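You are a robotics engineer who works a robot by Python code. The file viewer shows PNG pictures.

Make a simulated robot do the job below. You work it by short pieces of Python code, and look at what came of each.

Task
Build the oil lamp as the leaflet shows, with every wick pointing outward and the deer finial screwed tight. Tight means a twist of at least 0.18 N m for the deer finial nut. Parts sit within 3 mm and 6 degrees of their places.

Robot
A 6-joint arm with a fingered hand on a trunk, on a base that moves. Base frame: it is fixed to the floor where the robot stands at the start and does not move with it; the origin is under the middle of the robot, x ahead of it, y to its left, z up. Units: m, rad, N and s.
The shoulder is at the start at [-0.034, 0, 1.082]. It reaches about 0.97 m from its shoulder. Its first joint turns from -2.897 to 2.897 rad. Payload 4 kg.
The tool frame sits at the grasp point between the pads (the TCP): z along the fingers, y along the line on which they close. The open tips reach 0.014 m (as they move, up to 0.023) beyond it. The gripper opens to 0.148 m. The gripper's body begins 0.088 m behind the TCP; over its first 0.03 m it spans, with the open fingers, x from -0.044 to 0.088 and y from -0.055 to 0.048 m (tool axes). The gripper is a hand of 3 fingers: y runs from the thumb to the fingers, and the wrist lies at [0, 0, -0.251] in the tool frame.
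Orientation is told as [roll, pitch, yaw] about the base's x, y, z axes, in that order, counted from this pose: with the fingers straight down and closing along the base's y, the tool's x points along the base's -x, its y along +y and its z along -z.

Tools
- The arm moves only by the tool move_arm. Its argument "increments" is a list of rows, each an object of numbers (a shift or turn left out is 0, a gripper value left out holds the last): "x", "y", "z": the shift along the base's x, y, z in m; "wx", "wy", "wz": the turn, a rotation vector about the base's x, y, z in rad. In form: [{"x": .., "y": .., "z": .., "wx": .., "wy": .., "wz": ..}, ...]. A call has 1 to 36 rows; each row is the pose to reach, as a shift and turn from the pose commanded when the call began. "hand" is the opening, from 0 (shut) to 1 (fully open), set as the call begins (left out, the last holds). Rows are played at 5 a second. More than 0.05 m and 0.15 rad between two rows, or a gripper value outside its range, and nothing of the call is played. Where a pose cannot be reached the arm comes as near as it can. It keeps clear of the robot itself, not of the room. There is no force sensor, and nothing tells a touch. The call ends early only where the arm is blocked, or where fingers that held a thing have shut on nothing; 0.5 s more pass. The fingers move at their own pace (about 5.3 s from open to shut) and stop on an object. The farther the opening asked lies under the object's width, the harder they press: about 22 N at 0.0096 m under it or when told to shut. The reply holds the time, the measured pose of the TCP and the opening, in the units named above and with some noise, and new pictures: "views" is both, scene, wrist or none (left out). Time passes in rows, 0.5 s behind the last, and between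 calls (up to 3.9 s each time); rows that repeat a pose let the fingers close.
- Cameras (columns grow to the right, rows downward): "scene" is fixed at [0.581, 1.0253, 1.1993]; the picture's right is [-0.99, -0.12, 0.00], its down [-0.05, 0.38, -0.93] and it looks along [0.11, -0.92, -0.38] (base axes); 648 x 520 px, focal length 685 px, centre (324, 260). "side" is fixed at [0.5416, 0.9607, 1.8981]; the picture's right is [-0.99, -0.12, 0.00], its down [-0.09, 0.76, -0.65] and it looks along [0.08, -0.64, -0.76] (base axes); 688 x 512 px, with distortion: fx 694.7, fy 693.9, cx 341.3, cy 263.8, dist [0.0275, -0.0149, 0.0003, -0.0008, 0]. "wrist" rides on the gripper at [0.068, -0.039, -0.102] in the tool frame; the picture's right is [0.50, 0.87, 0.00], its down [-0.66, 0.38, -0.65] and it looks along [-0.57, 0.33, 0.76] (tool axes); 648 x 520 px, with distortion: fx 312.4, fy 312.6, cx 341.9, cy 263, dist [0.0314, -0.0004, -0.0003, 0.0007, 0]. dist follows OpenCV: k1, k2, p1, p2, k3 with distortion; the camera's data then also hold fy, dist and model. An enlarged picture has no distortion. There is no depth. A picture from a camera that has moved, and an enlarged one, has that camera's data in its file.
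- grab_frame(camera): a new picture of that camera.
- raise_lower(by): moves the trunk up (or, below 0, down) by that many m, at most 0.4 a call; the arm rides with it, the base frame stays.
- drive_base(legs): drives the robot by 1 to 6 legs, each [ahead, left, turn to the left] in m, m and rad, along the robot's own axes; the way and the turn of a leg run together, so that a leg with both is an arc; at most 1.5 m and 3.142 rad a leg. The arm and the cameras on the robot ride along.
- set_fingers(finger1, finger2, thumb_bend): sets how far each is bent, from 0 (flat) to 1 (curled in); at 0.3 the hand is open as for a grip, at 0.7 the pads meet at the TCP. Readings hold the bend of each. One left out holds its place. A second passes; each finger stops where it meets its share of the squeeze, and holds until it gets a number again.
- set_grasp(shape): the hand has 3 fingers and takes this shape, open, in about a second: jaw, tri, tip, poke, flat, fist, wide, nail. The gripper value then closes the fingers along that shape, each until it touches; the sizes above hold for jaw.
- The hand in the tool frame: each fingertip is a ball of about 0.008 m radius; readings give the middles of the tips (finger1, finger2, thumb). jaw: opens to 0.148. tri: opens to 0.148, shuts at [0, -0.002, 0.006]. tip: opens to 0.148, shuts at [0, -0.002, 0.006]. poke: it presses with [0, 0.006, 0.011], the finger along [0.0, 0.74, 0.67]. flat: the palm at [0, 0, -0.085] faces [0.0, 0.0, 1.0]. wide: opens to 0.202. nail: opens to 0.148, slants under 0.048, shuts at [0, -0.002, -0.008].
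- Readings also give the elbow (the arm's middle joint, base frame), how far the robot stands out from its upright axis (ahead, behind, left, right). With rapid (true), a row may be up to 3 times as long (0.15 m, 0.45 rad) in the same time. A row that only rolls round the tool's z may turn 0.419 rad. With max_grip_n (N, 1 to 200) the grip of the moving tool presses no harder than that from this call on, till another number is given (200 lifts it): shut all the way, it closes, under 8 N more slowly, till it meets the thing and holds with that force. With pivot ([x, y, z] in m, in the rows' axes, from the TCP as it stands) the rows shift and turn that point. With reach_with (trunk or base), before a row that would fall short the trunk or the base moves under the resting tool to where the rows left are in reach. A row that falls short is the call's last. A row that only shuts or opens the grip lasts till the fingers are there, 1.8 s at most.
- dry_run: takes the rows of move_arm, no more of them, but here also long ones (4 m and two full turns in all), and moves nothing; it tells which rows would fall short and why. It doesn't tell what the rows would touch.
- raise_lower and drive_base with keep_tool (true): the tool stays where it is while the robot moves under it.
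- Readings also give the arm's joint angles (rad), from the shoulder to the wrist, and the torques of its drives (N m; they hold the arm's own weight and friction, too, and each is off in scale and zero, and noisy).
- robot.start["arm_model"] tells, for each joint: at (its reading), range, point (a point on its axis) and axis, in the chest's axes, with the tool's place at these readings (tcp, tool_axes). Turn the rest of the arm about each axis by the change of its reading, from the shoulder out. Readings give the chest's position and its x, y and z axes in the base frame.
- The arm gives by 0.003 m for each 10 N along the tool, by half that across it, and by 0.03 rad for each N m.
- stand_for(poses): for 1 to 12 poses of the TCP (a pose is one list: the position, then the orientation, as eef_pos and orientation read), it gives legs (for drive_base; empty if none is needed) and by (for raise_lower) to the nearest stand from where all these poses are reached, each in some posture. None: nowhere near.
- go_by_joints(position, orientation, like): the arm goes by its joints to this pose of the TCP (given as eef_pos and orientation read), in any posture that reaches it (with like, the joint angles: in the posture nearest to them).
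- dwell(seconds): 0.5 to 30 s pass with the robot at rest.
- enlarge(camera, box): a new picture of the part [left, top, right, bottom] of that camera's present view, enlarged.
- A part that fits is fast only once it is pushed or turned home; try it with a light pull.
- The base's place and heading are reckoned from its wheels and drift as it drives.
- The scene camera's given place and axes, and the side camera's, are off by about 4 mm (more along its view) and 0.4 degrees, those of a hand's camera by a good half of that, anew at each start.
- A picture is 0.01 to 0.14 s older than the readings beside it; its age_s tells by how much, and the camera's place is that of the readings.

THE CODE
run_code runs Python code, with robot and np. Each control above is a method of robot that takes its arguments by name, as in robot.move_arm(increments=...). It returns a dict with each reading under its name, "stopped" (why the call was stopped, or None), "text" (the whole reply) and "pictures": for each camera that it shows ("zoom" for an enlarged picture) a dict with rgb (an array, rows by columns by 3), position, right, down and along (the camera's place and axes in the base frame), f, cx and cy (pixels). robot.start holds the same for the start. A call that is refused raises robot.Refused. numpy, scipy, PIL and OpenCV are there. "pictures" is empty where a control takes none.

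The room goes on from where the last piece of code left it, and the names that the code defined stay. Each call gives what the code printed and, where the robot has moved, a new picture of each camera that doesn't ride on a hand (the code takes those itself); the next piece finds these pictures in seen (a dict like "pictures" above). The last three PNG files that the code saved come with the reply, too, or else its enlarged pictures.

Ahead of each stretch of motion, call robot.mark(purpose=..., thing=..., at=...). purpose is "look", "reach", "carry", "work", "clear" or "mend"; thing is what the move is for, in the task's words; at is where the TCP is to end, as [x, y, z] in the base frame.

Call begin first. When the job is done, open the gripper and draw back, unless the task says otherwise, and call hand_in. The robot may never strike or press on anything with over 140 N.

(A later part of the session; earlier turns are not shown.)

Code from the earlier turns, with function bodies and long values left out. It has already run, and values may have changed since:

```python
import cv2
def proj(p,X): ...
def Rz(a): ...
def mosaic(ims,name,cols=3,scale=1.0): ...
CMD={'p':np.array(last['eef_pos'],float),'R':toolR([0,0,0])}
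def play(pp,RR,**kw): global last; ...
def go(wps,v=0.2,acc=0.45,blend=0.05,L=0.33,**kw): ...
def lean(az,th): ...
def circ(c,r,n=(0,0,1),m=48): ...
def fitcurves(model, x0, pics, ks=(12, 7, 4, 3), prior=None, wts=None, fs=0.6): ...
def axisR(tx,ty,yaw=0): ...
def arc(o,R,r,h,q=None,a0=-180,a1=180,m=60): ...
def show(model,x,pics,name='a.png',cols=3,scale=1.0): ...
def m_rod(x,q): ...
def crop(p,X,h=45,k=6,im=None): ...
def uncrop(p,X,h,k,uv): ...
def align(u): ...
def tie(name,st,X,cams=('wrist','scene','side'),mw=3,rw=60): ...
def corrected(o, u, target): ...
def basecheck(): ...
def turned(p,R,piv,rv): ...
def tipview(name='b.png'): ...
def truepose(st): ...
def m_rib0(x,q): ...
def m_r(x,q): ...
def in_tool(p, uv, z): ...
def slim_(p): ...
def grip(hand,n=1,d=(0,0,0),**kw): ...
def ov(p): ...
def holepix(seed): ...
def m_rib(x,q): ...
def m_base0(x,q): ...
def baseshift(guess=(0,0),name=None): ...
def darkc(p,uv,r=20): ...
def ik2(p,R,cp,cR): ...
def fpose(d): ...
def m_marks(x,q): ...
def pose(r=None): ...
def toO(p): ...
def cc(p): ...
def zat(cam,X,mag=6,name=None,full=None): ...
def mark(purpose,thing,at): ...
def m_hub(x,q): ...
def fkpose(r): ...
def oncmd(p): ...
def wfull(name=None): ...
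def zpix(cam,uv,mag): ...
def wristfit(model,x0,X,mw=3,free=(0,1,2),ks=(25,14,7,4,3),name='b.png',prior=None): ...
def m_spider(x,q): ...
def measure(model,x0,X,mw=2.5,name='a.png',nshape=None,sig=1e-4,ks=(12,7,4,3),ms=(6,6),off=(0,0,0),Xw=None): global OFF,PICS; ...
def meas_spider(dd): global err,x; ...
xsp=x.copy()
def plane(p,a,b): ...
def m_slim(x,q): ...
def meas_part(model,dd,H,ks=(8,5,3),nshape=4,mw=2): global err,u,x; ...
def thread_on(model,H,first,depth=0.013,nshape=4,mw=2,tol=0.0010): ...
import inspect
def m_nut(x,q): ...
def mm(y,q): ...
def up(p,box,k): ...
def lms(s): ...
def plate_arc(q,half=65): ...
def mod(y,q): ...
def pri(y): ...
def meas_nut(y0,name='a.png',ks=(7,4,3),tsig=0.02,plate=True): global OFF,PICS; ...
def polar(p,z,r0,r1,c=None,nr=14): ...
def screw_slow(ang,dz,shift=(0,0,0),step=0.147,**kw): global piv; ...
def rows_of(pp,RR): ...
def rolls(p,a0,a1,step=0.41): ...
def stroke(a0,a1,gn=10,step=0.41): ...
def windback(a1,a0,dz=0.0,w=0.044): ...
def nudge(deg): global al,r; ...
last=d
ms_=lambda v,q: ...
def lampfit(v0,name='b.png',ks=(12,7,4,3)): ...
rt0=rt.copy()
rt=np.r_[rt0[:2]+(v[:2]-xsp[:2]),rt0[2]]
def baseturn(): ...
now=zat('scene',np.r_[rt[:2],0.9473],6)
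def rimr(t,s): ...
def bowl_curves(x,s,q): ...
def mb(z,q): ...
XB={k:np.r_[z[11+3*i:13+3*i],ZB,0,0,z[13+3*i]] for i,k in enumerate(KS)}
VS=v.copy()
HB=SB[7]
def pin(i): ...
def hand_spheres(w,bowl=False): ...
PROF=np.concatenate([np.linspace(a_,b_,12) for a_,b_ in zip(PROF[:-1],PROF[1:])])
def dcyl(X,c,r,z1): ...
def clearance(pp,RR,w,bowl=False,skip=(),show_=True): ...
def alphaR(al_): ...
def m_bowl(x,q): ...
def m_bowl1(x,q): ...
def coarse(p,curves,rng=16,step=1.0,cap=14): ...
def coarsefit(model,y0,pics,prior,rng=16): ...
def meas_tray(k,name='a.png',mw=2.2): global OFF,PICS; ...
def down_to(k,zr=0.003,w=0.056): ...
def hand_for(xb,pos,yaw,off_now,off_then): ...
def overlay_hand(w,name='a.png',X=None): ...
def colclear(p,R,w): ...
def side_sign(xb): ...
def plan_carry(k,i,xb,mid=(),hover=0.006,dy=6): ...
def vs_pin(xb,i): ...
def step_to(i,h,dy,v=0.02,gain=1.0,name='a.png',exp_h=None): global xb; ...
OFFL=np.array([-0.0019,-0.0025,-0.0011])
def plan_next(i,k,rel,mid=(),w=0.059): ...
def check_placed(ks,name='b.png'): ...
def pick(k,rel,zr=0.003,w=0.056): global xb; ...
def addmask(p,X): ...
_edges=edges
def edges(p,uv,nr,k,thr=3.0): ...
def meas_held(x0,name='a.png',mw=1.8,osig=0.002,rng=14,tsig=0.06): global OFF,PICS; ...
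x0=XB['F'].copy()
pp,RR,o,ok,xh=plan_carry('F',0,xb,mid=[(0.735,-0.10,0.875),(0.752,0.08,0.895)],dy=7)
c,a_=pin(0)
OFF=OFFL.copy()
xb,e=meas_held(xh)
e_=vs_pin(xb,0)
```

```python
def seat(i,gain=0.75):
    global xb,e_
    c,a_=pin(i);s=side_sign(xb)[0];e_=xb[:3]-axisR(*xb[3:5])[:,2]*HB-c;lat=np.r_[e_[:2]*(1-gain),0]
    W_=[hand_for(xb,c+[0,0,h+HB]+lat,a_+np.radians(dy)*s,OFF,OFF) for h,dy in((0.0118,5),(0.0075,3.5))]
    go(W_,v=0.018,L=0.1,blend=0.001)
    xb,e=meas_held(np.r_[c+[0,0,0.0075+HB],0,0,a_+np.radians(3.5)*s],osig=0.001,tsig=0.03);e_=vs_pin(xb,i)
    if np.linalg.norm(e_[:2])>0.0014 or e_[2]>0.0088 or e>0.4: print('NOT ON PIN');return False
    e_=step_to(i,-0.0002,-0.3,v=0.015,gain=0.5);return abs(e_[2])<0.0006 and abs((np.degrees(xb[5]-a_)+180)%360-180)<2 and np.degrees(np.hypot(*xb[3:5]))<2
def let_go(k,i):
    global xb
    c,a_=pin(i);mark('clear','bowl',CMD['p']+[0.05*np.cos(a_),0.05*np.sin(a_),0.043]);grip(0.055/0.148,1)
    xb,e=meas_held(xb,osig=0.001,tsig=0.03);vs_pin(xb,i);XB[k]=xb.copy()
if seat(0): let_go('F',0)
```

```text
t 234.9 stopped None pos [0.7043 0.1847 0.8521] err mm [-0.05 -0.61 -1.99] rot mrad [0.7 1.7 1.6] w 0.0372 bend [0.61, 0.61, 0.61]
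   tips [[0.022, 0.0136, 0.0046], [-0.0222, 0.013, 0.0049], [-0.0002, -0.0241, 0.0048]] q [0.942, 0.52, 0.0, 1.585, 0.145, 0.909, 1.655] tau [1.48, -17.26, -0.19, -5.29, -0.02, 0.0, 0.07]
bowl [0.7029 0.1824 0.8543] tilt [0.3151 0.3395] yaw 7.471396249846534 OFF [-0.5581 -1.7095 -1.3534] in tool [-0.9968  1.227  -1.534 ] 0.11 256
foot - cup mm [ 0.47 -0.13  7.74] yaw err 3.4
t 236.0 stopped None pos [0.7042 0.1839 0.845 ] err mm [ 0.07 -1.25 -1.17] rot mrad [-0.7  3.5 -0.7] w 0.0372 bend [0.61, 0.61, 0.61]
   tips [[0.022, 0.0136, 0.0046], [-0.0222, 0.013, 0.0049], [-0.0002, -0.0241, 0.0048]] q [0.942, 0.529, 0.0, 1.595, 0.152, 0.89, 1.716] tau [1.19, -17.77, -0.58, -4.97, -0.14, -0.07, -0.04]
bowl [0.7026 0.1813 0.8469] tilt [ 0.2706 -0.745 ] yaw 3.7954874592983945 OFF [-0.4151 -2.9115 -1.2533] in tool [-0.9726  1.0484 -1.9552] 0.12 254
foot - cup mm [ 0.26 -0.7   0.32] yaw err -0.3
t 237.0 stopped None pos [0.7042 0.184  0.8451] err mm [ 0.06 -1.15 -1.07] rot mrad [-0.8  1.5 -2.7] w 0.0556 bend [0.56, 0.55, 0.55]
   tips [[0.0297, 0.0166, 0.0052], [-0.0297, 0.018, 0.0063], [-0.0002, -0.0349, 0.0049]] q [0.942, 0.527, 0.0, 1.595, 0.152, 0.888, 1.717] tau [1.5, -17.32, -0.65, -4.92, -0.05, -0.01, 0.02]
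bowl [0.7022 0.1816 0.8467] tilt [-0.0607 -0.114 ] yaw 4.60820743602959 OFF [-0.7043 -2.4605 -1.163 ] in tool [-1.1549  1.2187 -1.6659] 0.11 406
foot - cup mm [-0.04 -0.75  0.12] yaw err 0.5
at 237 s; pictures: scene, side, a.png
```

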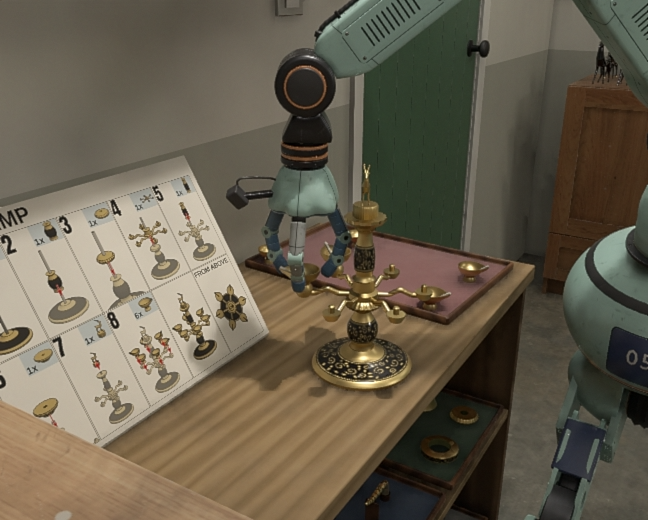

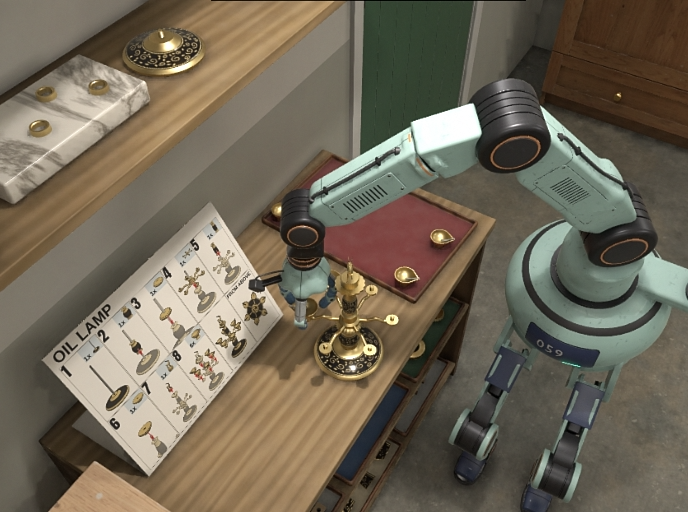

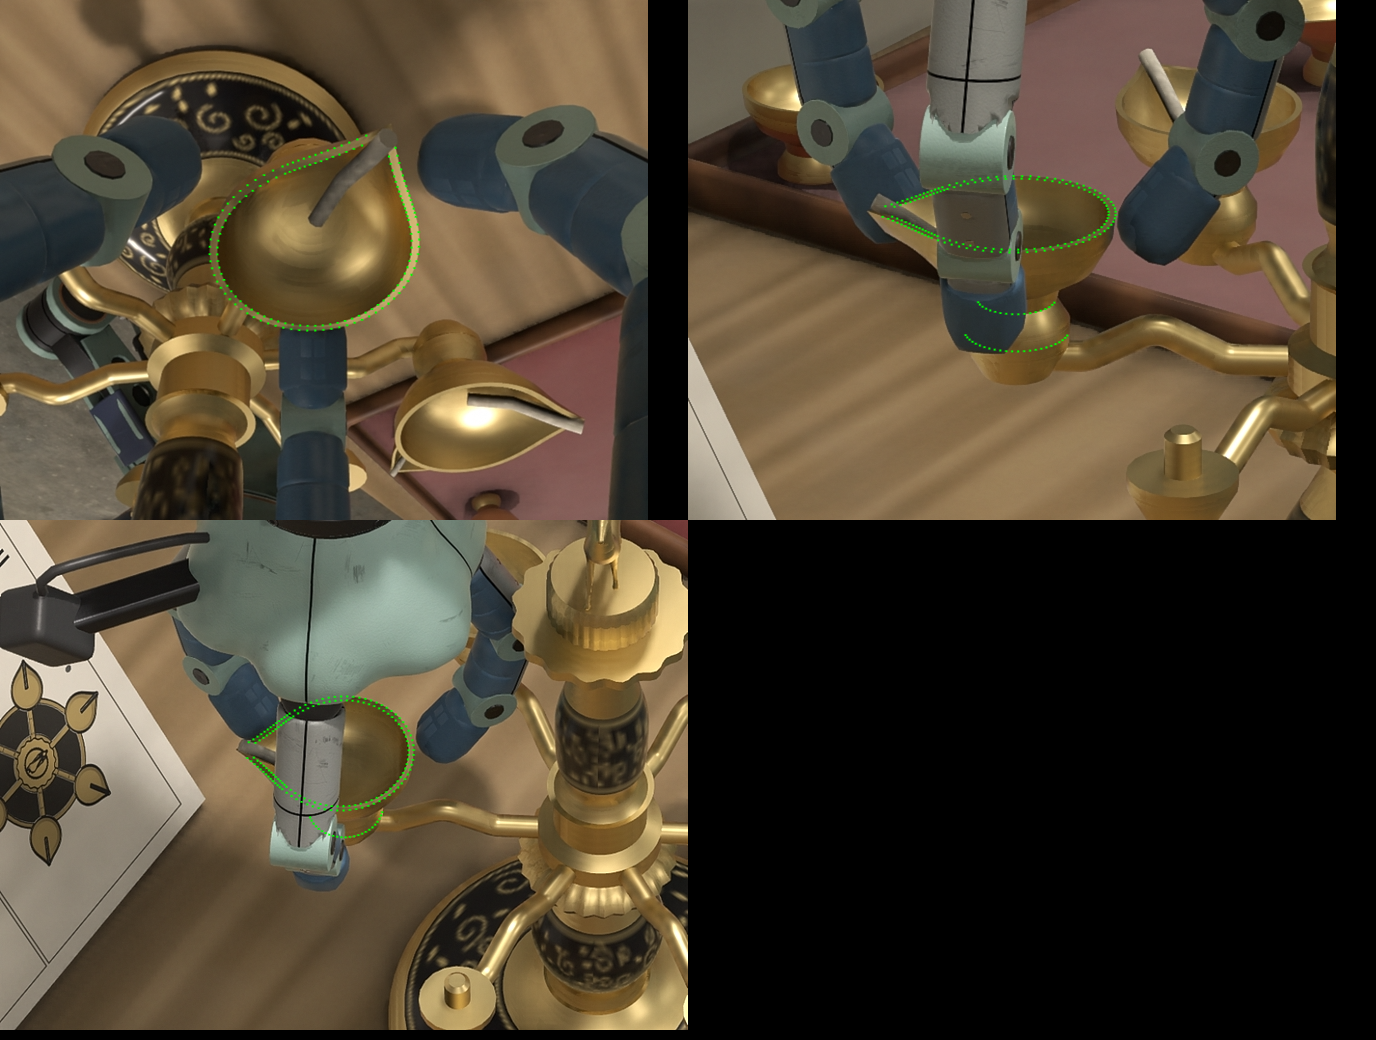

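```python
OFFL=np.array([-0.0009,-0.0024,-0.0012]);OFFT=np.array([-0.002,-0.0032,-0.0016])
pp,RR,o,ok=plan_next(0,'E',-152,mid=[(0.752,0.08,0.895),(0.70,-0.13,0.86)])
assert ok and min(c[0] for k,c in o.items() if k!='spider')>0.0025
mark('reach','bowl',pp[-1]-[0,0,0.027]);r=play(pp,RR,hand=0.059/0.148);OFF=OFFT.copy()
meas_tray('E');check_placed([('D',5),('F',0)],None)
```

```text
22 rows
{'column': (3, 'f2 2.4', 2.0), 'spider': (1, 'th 0.0', 0.0), 'tray': (38, 'f1 0.0', 22.0), 'D': (19, 'f2 0.8', 0.0), 'F': (4, 'f2 0.0', 0.0), 'E': (16, 'th 0.0', 22.0)}
every row is in reach
t 242.0 stopped None pos [ 0.6599 -0.2839  0.7669] err mm [-1.07 -1.61 -0.34] rot mrad [ 1.   3.  -0.1] w 0.0599 bend [0.54, 0.54, 0.54]
   tips [[0.0318, 0.0186, 0.0061], [-0.0324, 0.0192, 0.006], [-0.0003, -0.0371, 0.0046]] q [1.761, 0.918, 0.0, 1.401, 0.248, 0.876, 0.806] tau [2.2, -19.64, 0.05, -4.38, -0.04, 0.11, 0.02]
E [ 0.6596 -0.2852  0.7356  0.      0.      1.0962] 62.80669857519693 OFF [-2.8729 -2.839  -2.2262] in tool [ 1.4914  0.0967 29.3738] 0.15 391
D tilt [0. 0.] 0.17 foot - cup mm [-0.71 -0.7   0.04] yaw err 1.3
F tilt [ 0.  -0.1] 0.16 foot - cup mm [-0.1  -0.82  0.08] yaw err 0.4
at 242 s; pictures: scene, side, a.png
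```

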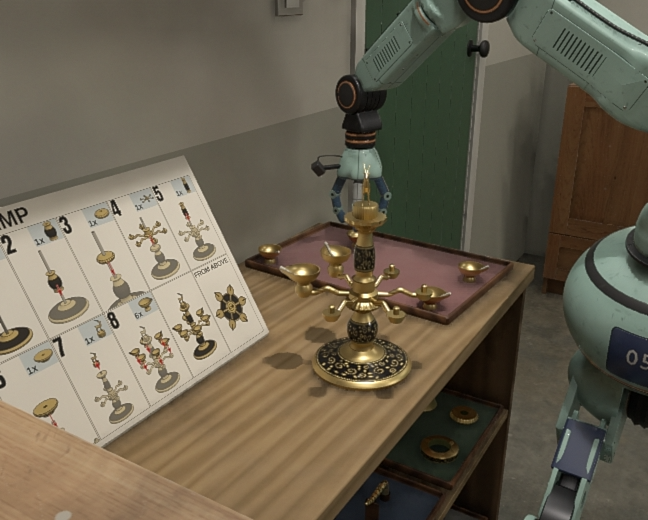

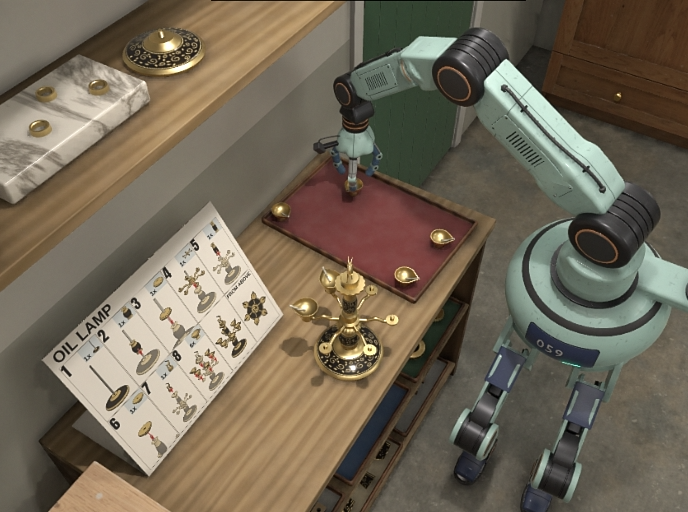

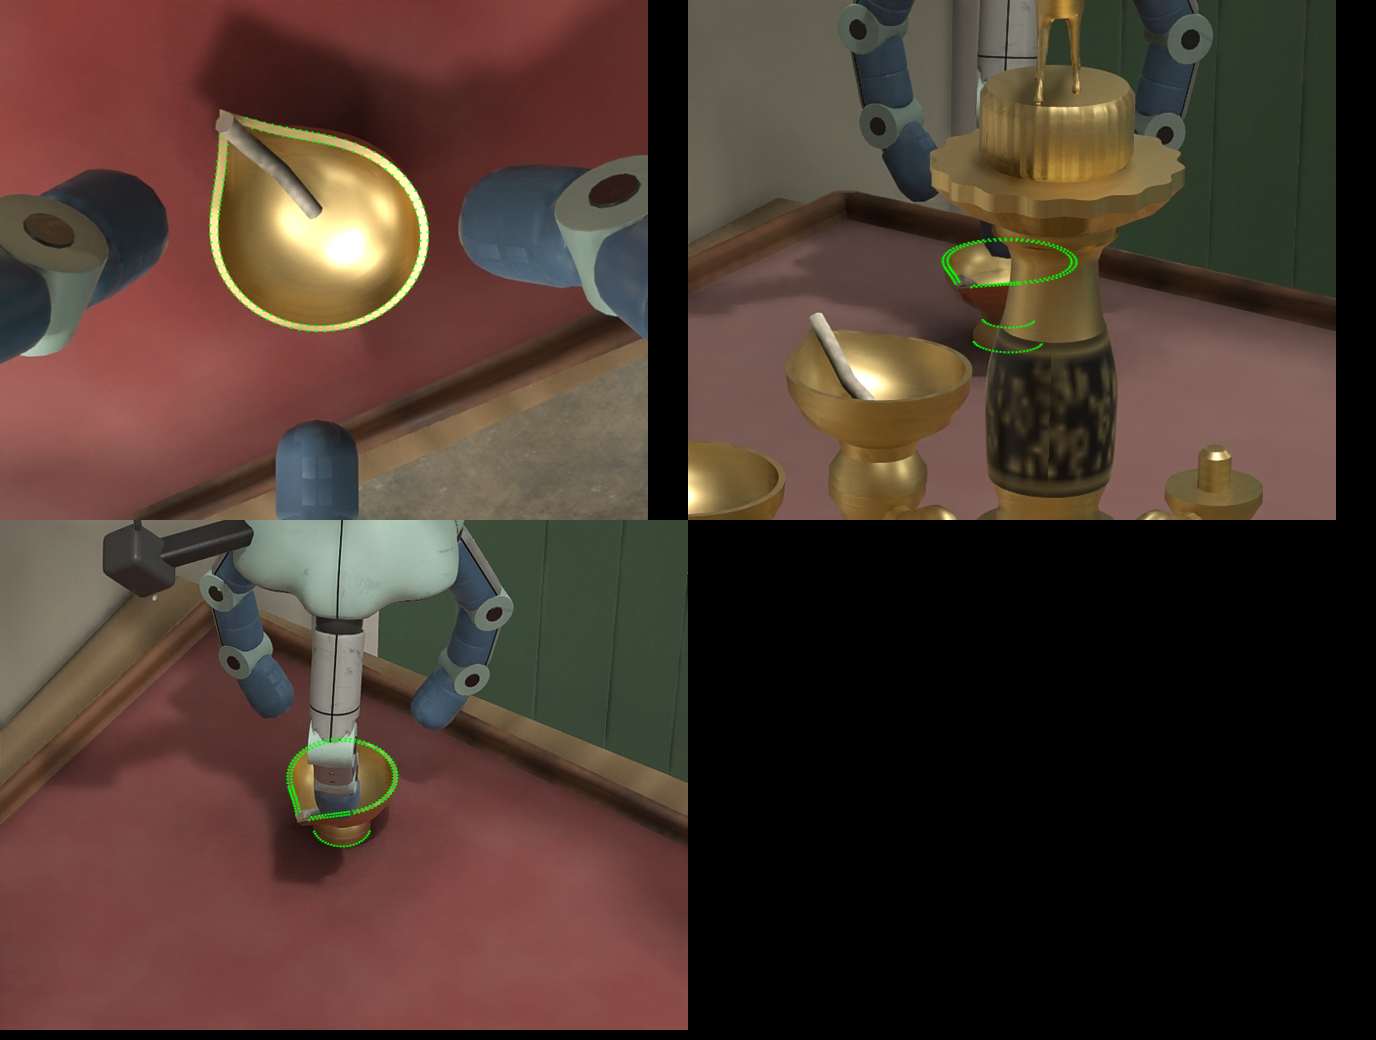

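```python
pick('E',-151,zr=0.0036)
def refit_spider(free):
    global VS
    c=np.r_[VS[:2],0.83];ps_=[zat('scene',c,3.8),zat('side',c,5.5)]
    m=lambda w,q:[cu for j,cu in enumerate(ms_(np.r_[w[:2],VS[2],0,0,w[2]],q)) if j in free]+[arc(np.r_[w[:2],VS[2]],np.eye(3),xsp[6],0,q,-70,70,24)]
    w,e,k=fitcurves(m,VS[[0,1,5]],ps_,ks=(4,3,2));print('spider moved mm',(w[:2]-VS[:2])*1e3,'deg',np.degrees(w[2]-VS[5]),round(e,2),k);VS=np.r_[w[:2],VS[2],0,0,w[2]]
refit_spider((1,2,3,4))
```

```text
t 243.2 stopped None pos [ 0.6621 -0.2827  0.7419] err mm [-0.71 -2.1   0.43] rot mrad [ 0.9  4.  -4.4] w 0.0554 bend [0.55, 0.55, 0.55]
   tips [[0.0306, 0.0183, 0.0063], [-0.0305, 0.0178, 0.0062], [0.0001, -0.0358, 0.0057]] q [1.749, 0.962, 0.0, 1.395, 0.257, 0.841, 0.78] tau [1.96, -19.5, -0.06, -4.9, 0.01, 0.05, 0.1]
E [ 0.6596 -0.2852  0.7356  0.      0.      1.1011] 63.090592219889054 OFF [-1.9529 -2.954  -0.5185] in tool [-1.2983  1.6118  5.3077] 0.13 342
off wanted mm [-0.8983 -0.1882  1.7077]
NOT CLOSED
spider moved mm [ 0.035  -0.0344] deg -0.3845750558009017 0.12 263
at 243 s; pictures: scene, side, a.png
```

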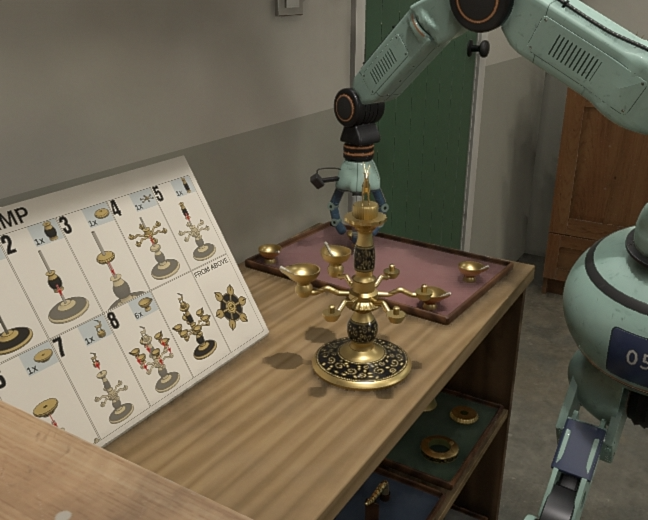

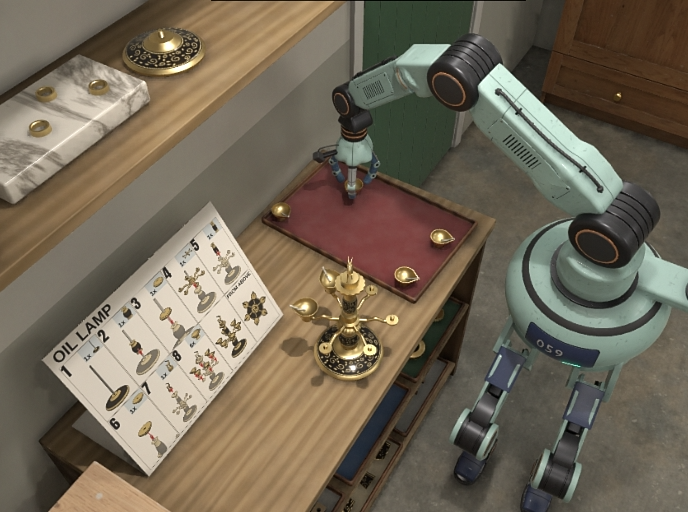

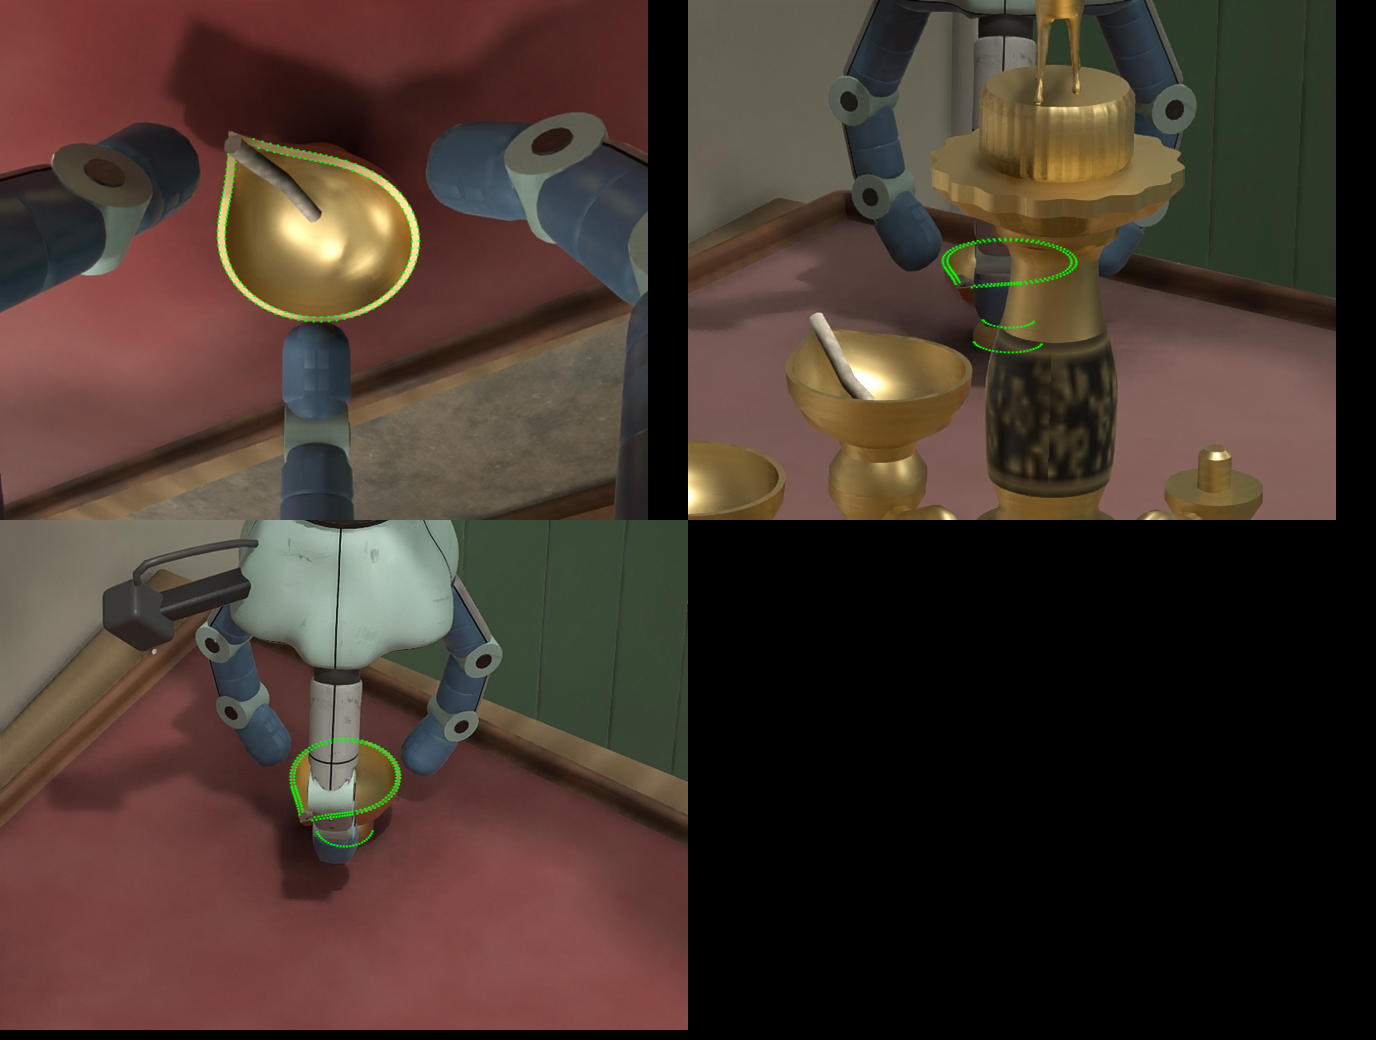

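```python
r=grip(0,2,d=(-0.0004,0,-0.0018),max_grip_n=6)
x0=XB['E'].copy();x0[2]+=0.0015;x0[5]+=0.08*side_sign(x0)[0];xb,e=meas_held(x0,osig=0.0008)
baseturn();baseshift(rt[:2]-rt0[:2])
now2=zat('scene',np.r_[rt[:2],0.9473],6);mosaic([up(now,(180,30,470,480),2),up(now2,(180,30,470,480),2)],'b.png',2)
```

```text
t 244.1 stopped None pos [ 0.6621 -0.2812  0.7403] err mm [-0.33 -0.6   0.63] rot mrad [ 0.9  4.  -4.4] w 0.0352 bend [0.59, 0.59, 0.6]
   tips [[0.0239, 0.0127, 0.0069], [-0.0234, 0.0142, 0.0071], [-0.0001, -0.0263, 0.0057]] q [1.747, 0.963, 0.0, 1.396, 0.258, 0.836, 0.78] tau [2.39, -20.45, -0.38, -4.71, 0.02, 0.05, 0.0]
bowl [ 0.66   -0.2828  0.7361] tilt [0.9701 2.8728] yaw 57.81460033738995 OFF [-1.5255 -2.0476 -1.1163] in tool [-0.9539  0.1452  2.455 ] 0.16 248
lamp base turned deg -1.5 corr 0.95
base shift mm [ 1.18 -0.96] 0.29 315
at 244 s; pictures: scene, side, a.png, b.png
```

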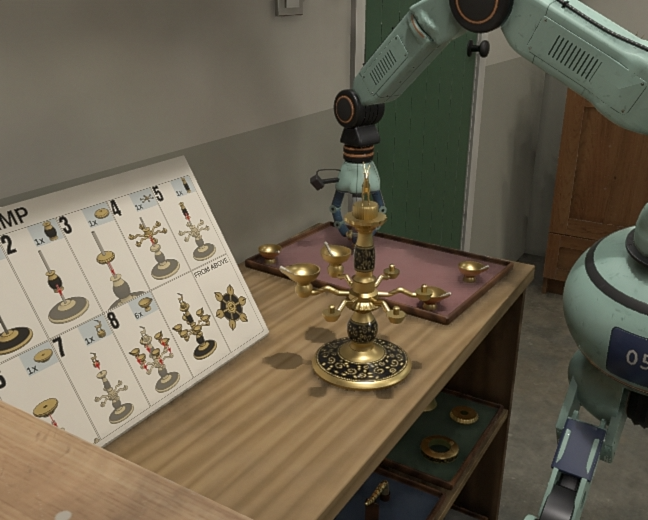

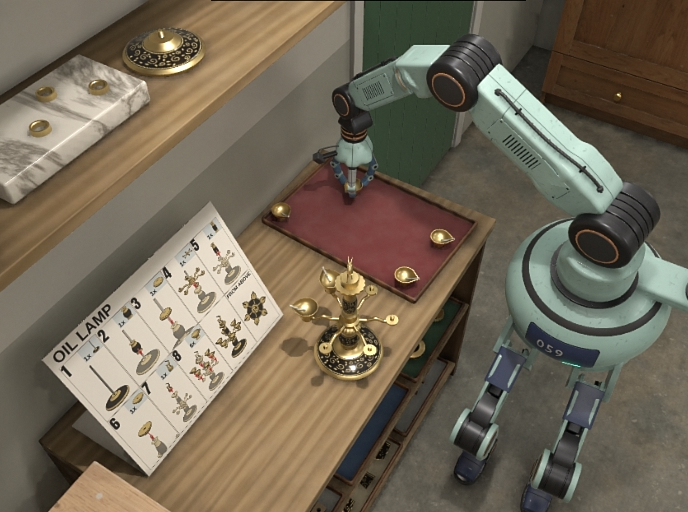

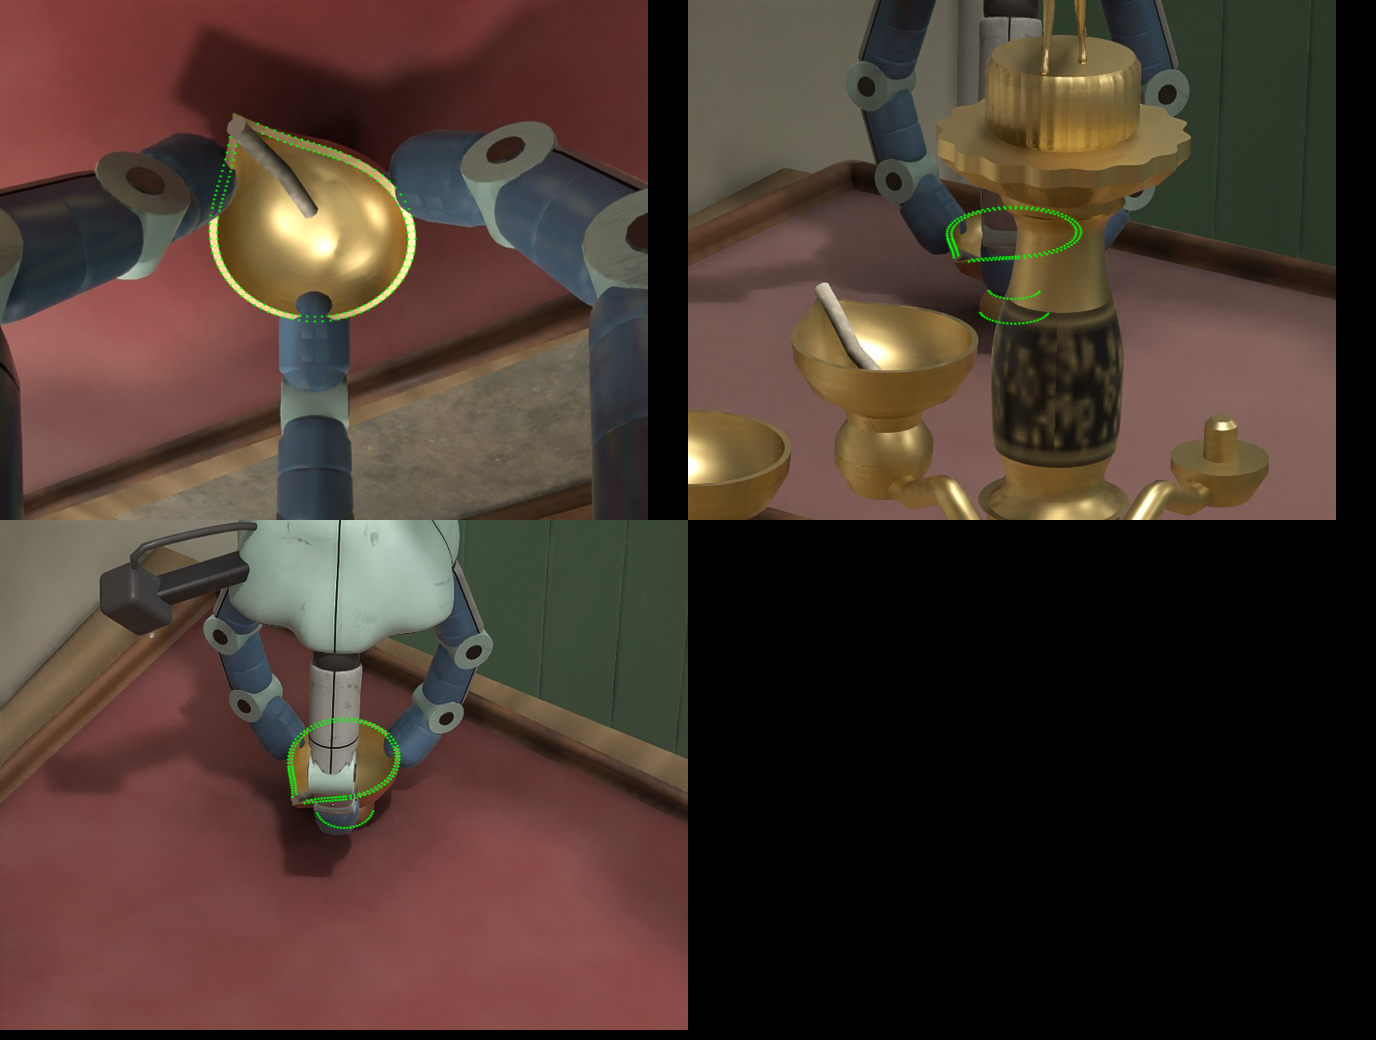

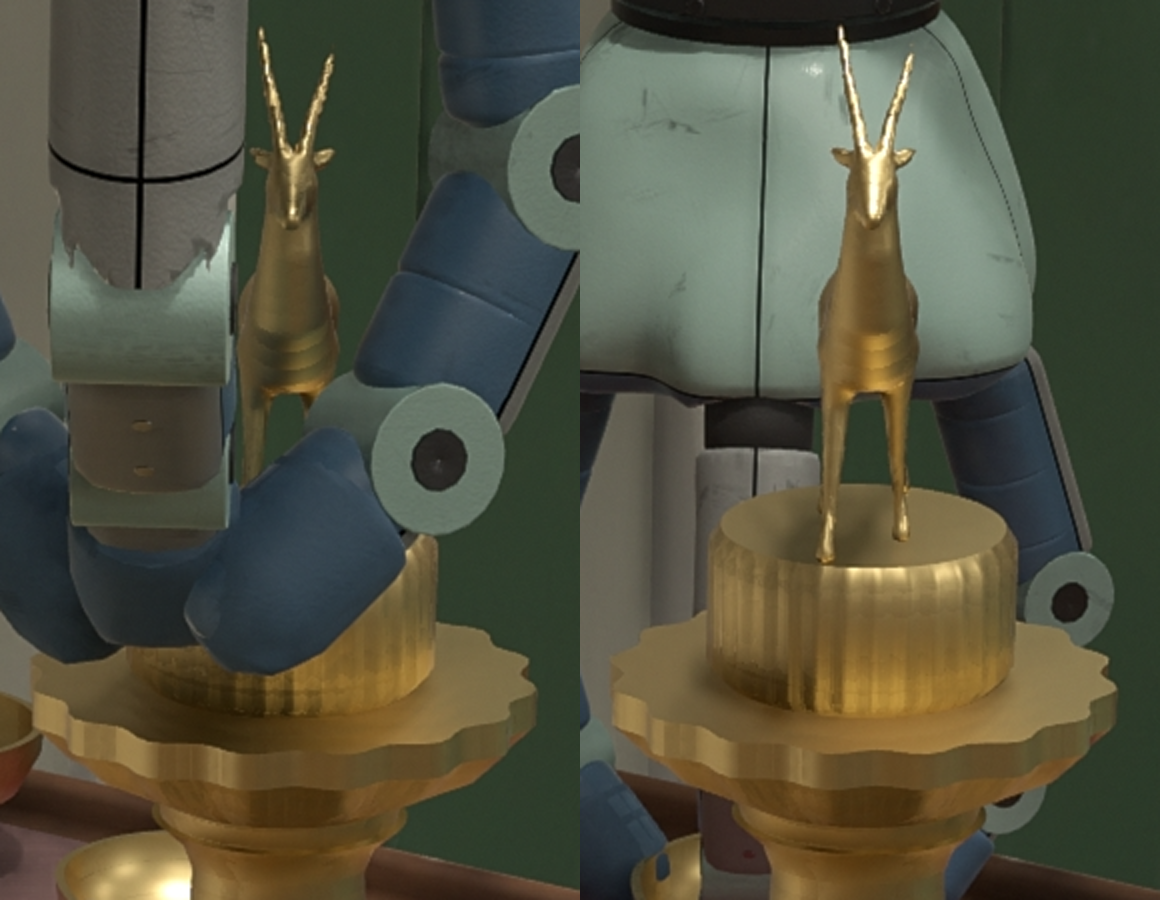

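```python
xb,e=meas_held(xb,osig=0.0008,name='b.png')
pp,RR,o,ok,xh=plan_carry('E',1,xb,mid=[(0.715,-0.07,0.88),(0.76,0.12,0.90),(0.745,0.27,0.90)],dy=7)
c,a_=pin(1);s=side_sign(xb)[0]
for w in(0.034,0.055):
  for h in(0,0.008,0.0155):
    print(w,h,[float(round(1e3*colclear(*hand_for(xb,c+[0,0,h+HB],a_+s*np.radians(dy),OFF,OFFL),w),1)) for dy in(0,2,4,7)])
assert ok and o['column'][0]>0.004 and min(c[0] for k,c in o.items() if k not in('tray','spider','column'))>0.007 and np.degrees(np.hypot(*xb[3:5]))<7
mark('carry','bowl',pp[-1]-[0,0,0.0155]);r=play(pp,RR);OFF=OFFL.copy()
xb,e=meas_held(xh);e_=vs_pin(xb,1)
```

```text
bowl [ 0.66   -0.2829  0.736 ] tilt [0.9771 2.8432] yaw 57.82592072696847 OFF [-1.5193 -2.1514 -1.2085] in tool [-0.9516  0.1477  2.4353] 0.14 248
24 rows (np.float64(-1.0), np.float64(26.018494370944133))
{'column': (4, 'body', 24.0), 'spider': (4, 'foot', 24.0), 'tray': (-8, 'foot', 0.0), 'F': (18, 'foot', 16.25)}
every row is in reach
0.034 0 [4.0, 5.3, 6.6, 6.7]
0.034 0.008 [2.5, 3.9, 5.1, 5.0]
0.034 0.0155 [1.9, 3.3, 4.5, 4.4]
0.055 0 [2.7, 4.1, 5.5, 6.7]
0.055 0.008 [0.8, 2.4, 4.0, 5.0]
0.055 0.0155 [0.1, 1.8, 3.4, 4.4]
t 249.4 stopped None pos [0.6587 0.2498 0.8653] err mm [-0.   -2.59 -0.42] rot mrad [-0.1  1.6  5.1] w 0.0352 bend [0.63, 0.63, 0.6]
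   tips [[0.0185, 0.0114, 0.0054], [-0.0201, 0.0107, 0.0049], [0.0004, -0.024, 0.0054]] q [0.843, 0.421, 0.0, 1.696, 0.244, 0.878, 1.731] tau [0.94, -15.27, -0.71, -5.21, -0.01, 0.05, 0.09]
bowl [0.6552 0.2403 0.8583] tilt [-1.1651  0.8165] yaw 55.802354938255874 OFF [ -2.1509 -12.2642 -12.4769] in tool [-1.2415 -0.4193 -5.1086] 0.31 150
foot - cup mm [ -1.1  -10.08  11.79] yaw err -7.9
at 249 s; pictures: scene, side, b.png, a.png
```

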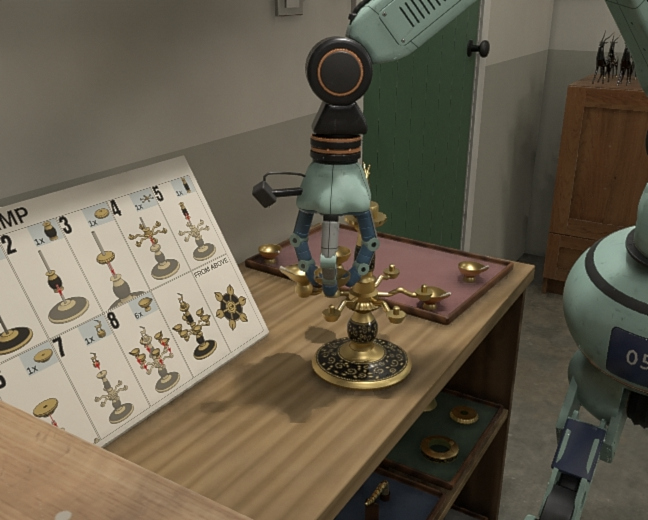

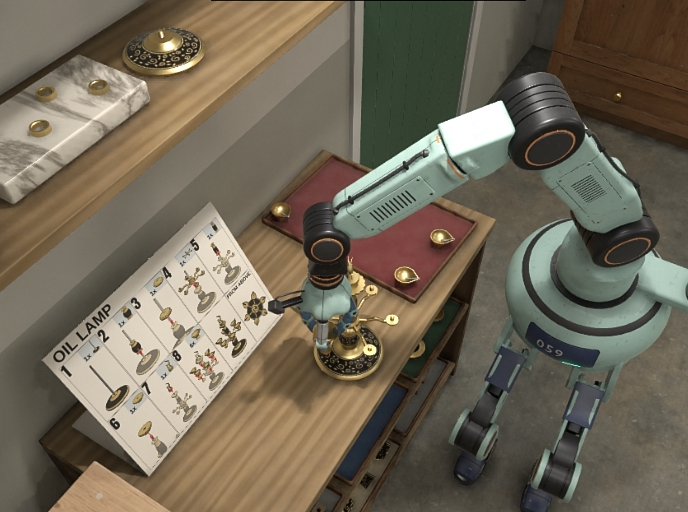

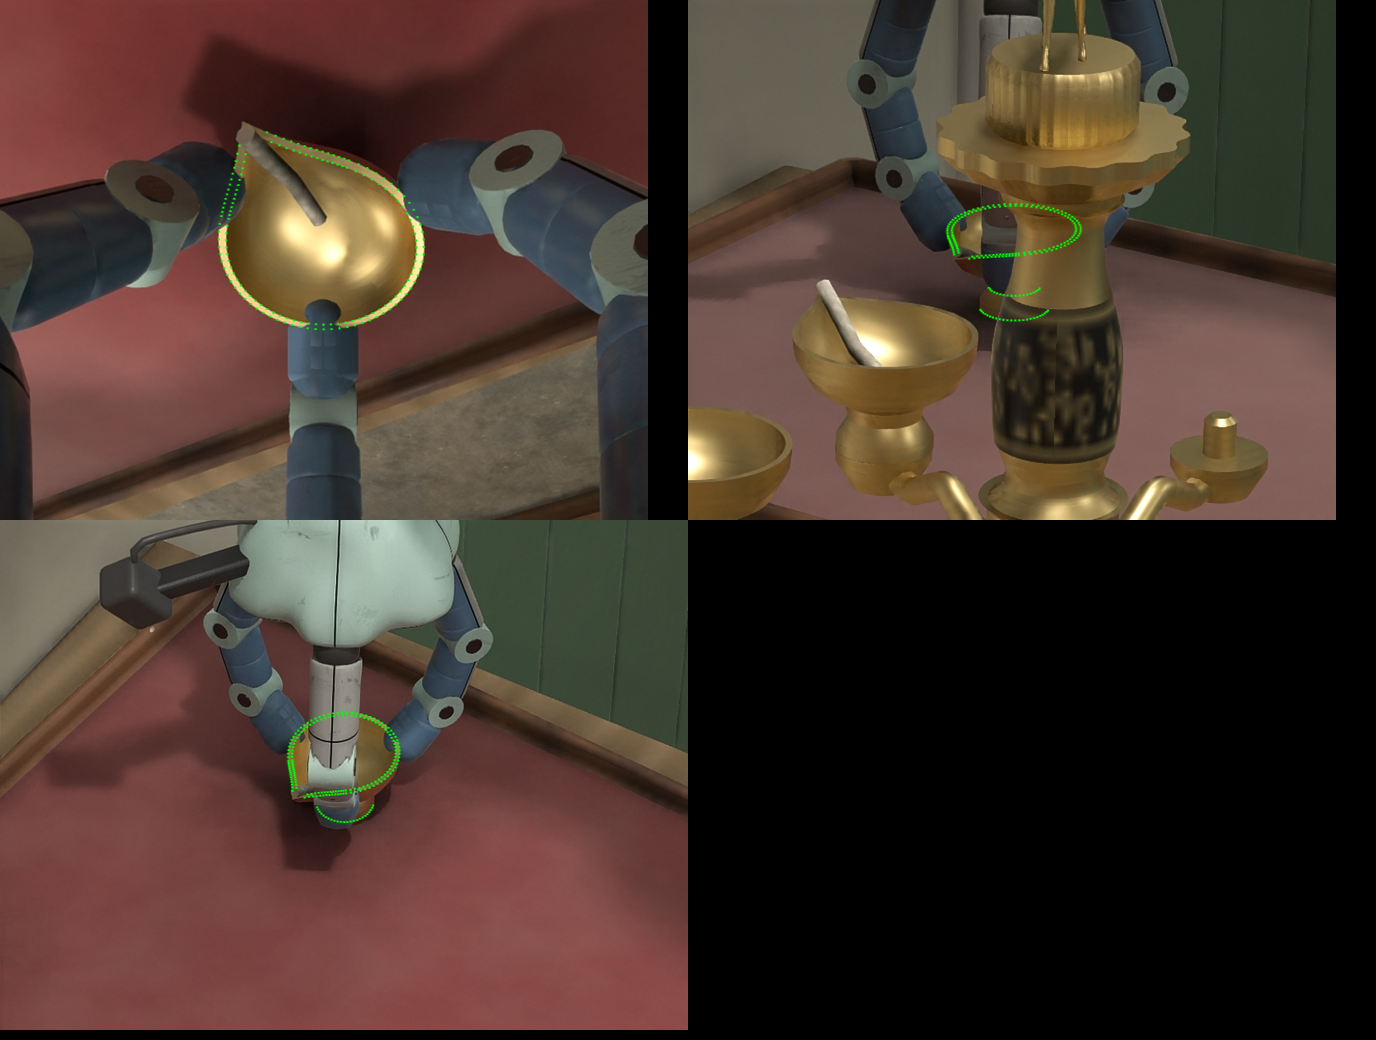

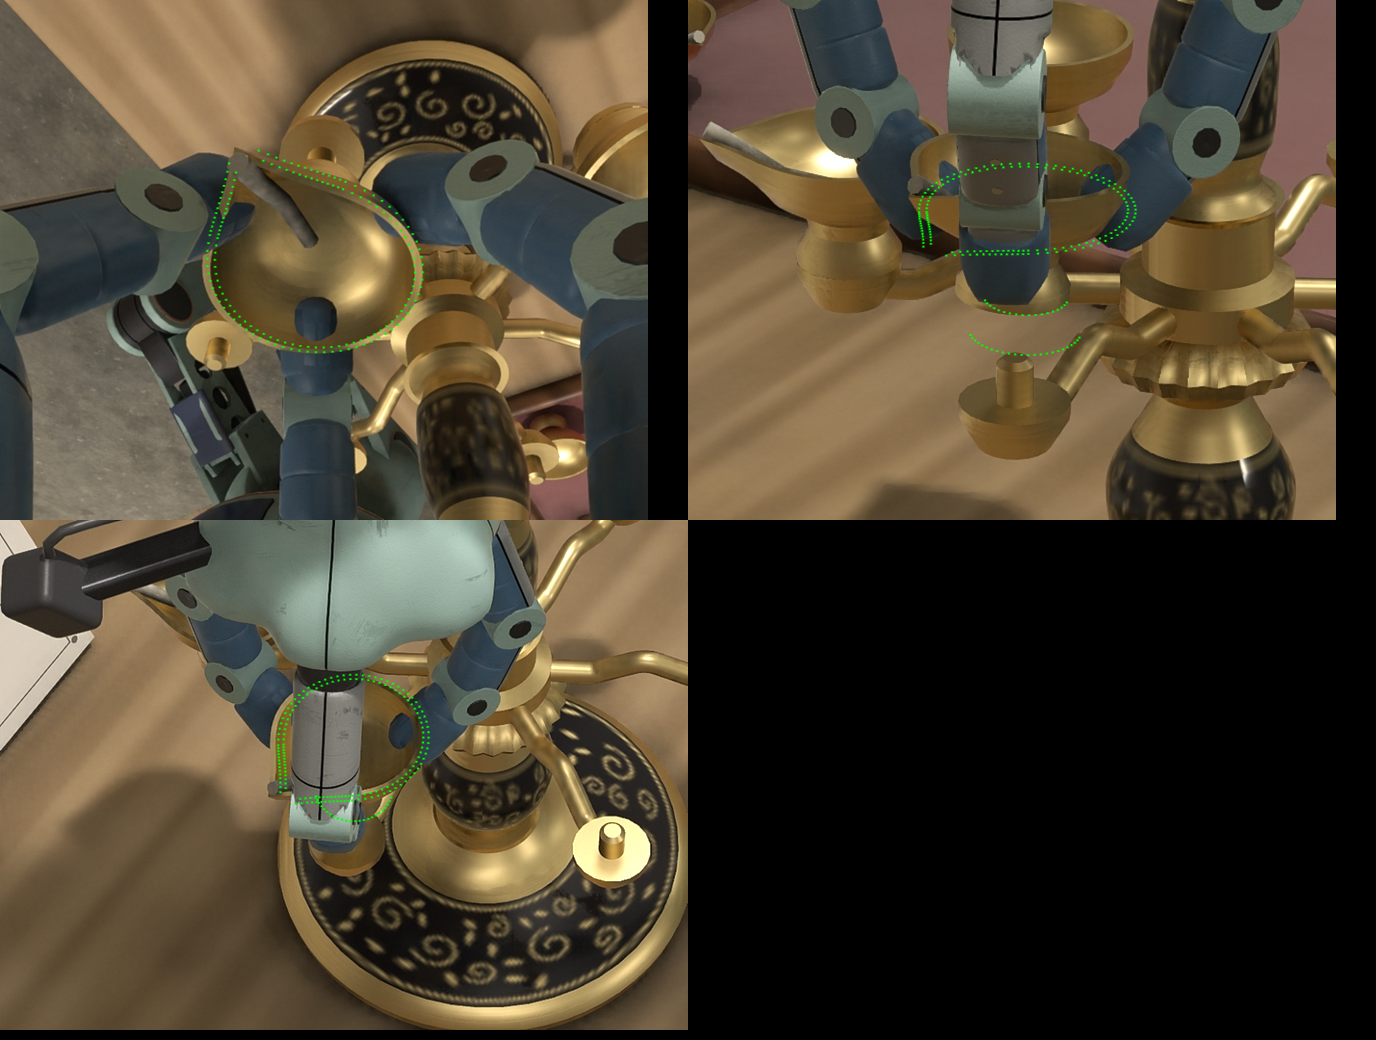

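```python
def meas_multi(x0,off0,dzs=(0,0.003,0.006,0.009),tl=(-0.08,0,0.08),name='a.png'):
    global OFF,PICS
    OFF=np.array(off0,float);X=x0[:3]-[0,0,0.008];pics=[addmask(p,x0[:3]) for p in(zat('wrist',x0[:3],1.8),zat('scene',X,6),zat('side',X,6))];best=None
    m=lambda y,q:[c-(y[6:9] if q['cam']=='wrist' else 0) for c in m_bowl(y,q)]
    for dz in dzs:
      for tx in tl:
        for ty in tl:
            y0=np.r_[x0[:3]+[0,0,dz],x0[3]+tx,x0[4]+ty,x0[5],off0];pr=lambda y:np.tile((y-y0)/[0.004,0.004,0.004,0.1,0.1,0.06,.001,.001,.001]/2,4)
            y=coarsefit(m,y0,pics,pr,8);y,e,n=fitcurves(m,y,pics,ks=(5,4,3,2.5),prior=pr);sc=sum(coarse(p,m(y,cc(p)),0)[2] for p in pics)
            if best is None or sc>best[0]: best=(sc,y,e,n)
    sc,y,e,n=best;show(m,y,pics,name,2);OFF=y[6:9].copy();PICS=pics
    print('bowl',y[:3],'tilt',np.degrees(y[3:5]),'yaw',np.degrees(y[5]),'OFF',OFF*1e3,'in tool',CMD['R'].T@(y[:3]-OFF-CMD['p'])*1e3,round(e,2),n,sc);return y[:6],e
xb,e=meas_multi(xh,[-0.001,-0.003,-0.0012],dzs=(0.005,0.007,0.009));e_=vs_pin(xb,1)
```

```text
bowl [0.6558 0.2494 0.8719] tilt [-3.2532 -3.5913] yaw 53.34299618892056 OFF [-1.6683 -3.4979 -1.315 ] in tool [-1.0886 -0.9006 -7.4579] 0.17 241 2.038434007711593
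foot - cup mm [ 0.53  1.26 25.42] yaw err -10.3
at 249 s; pictures: a.png
```

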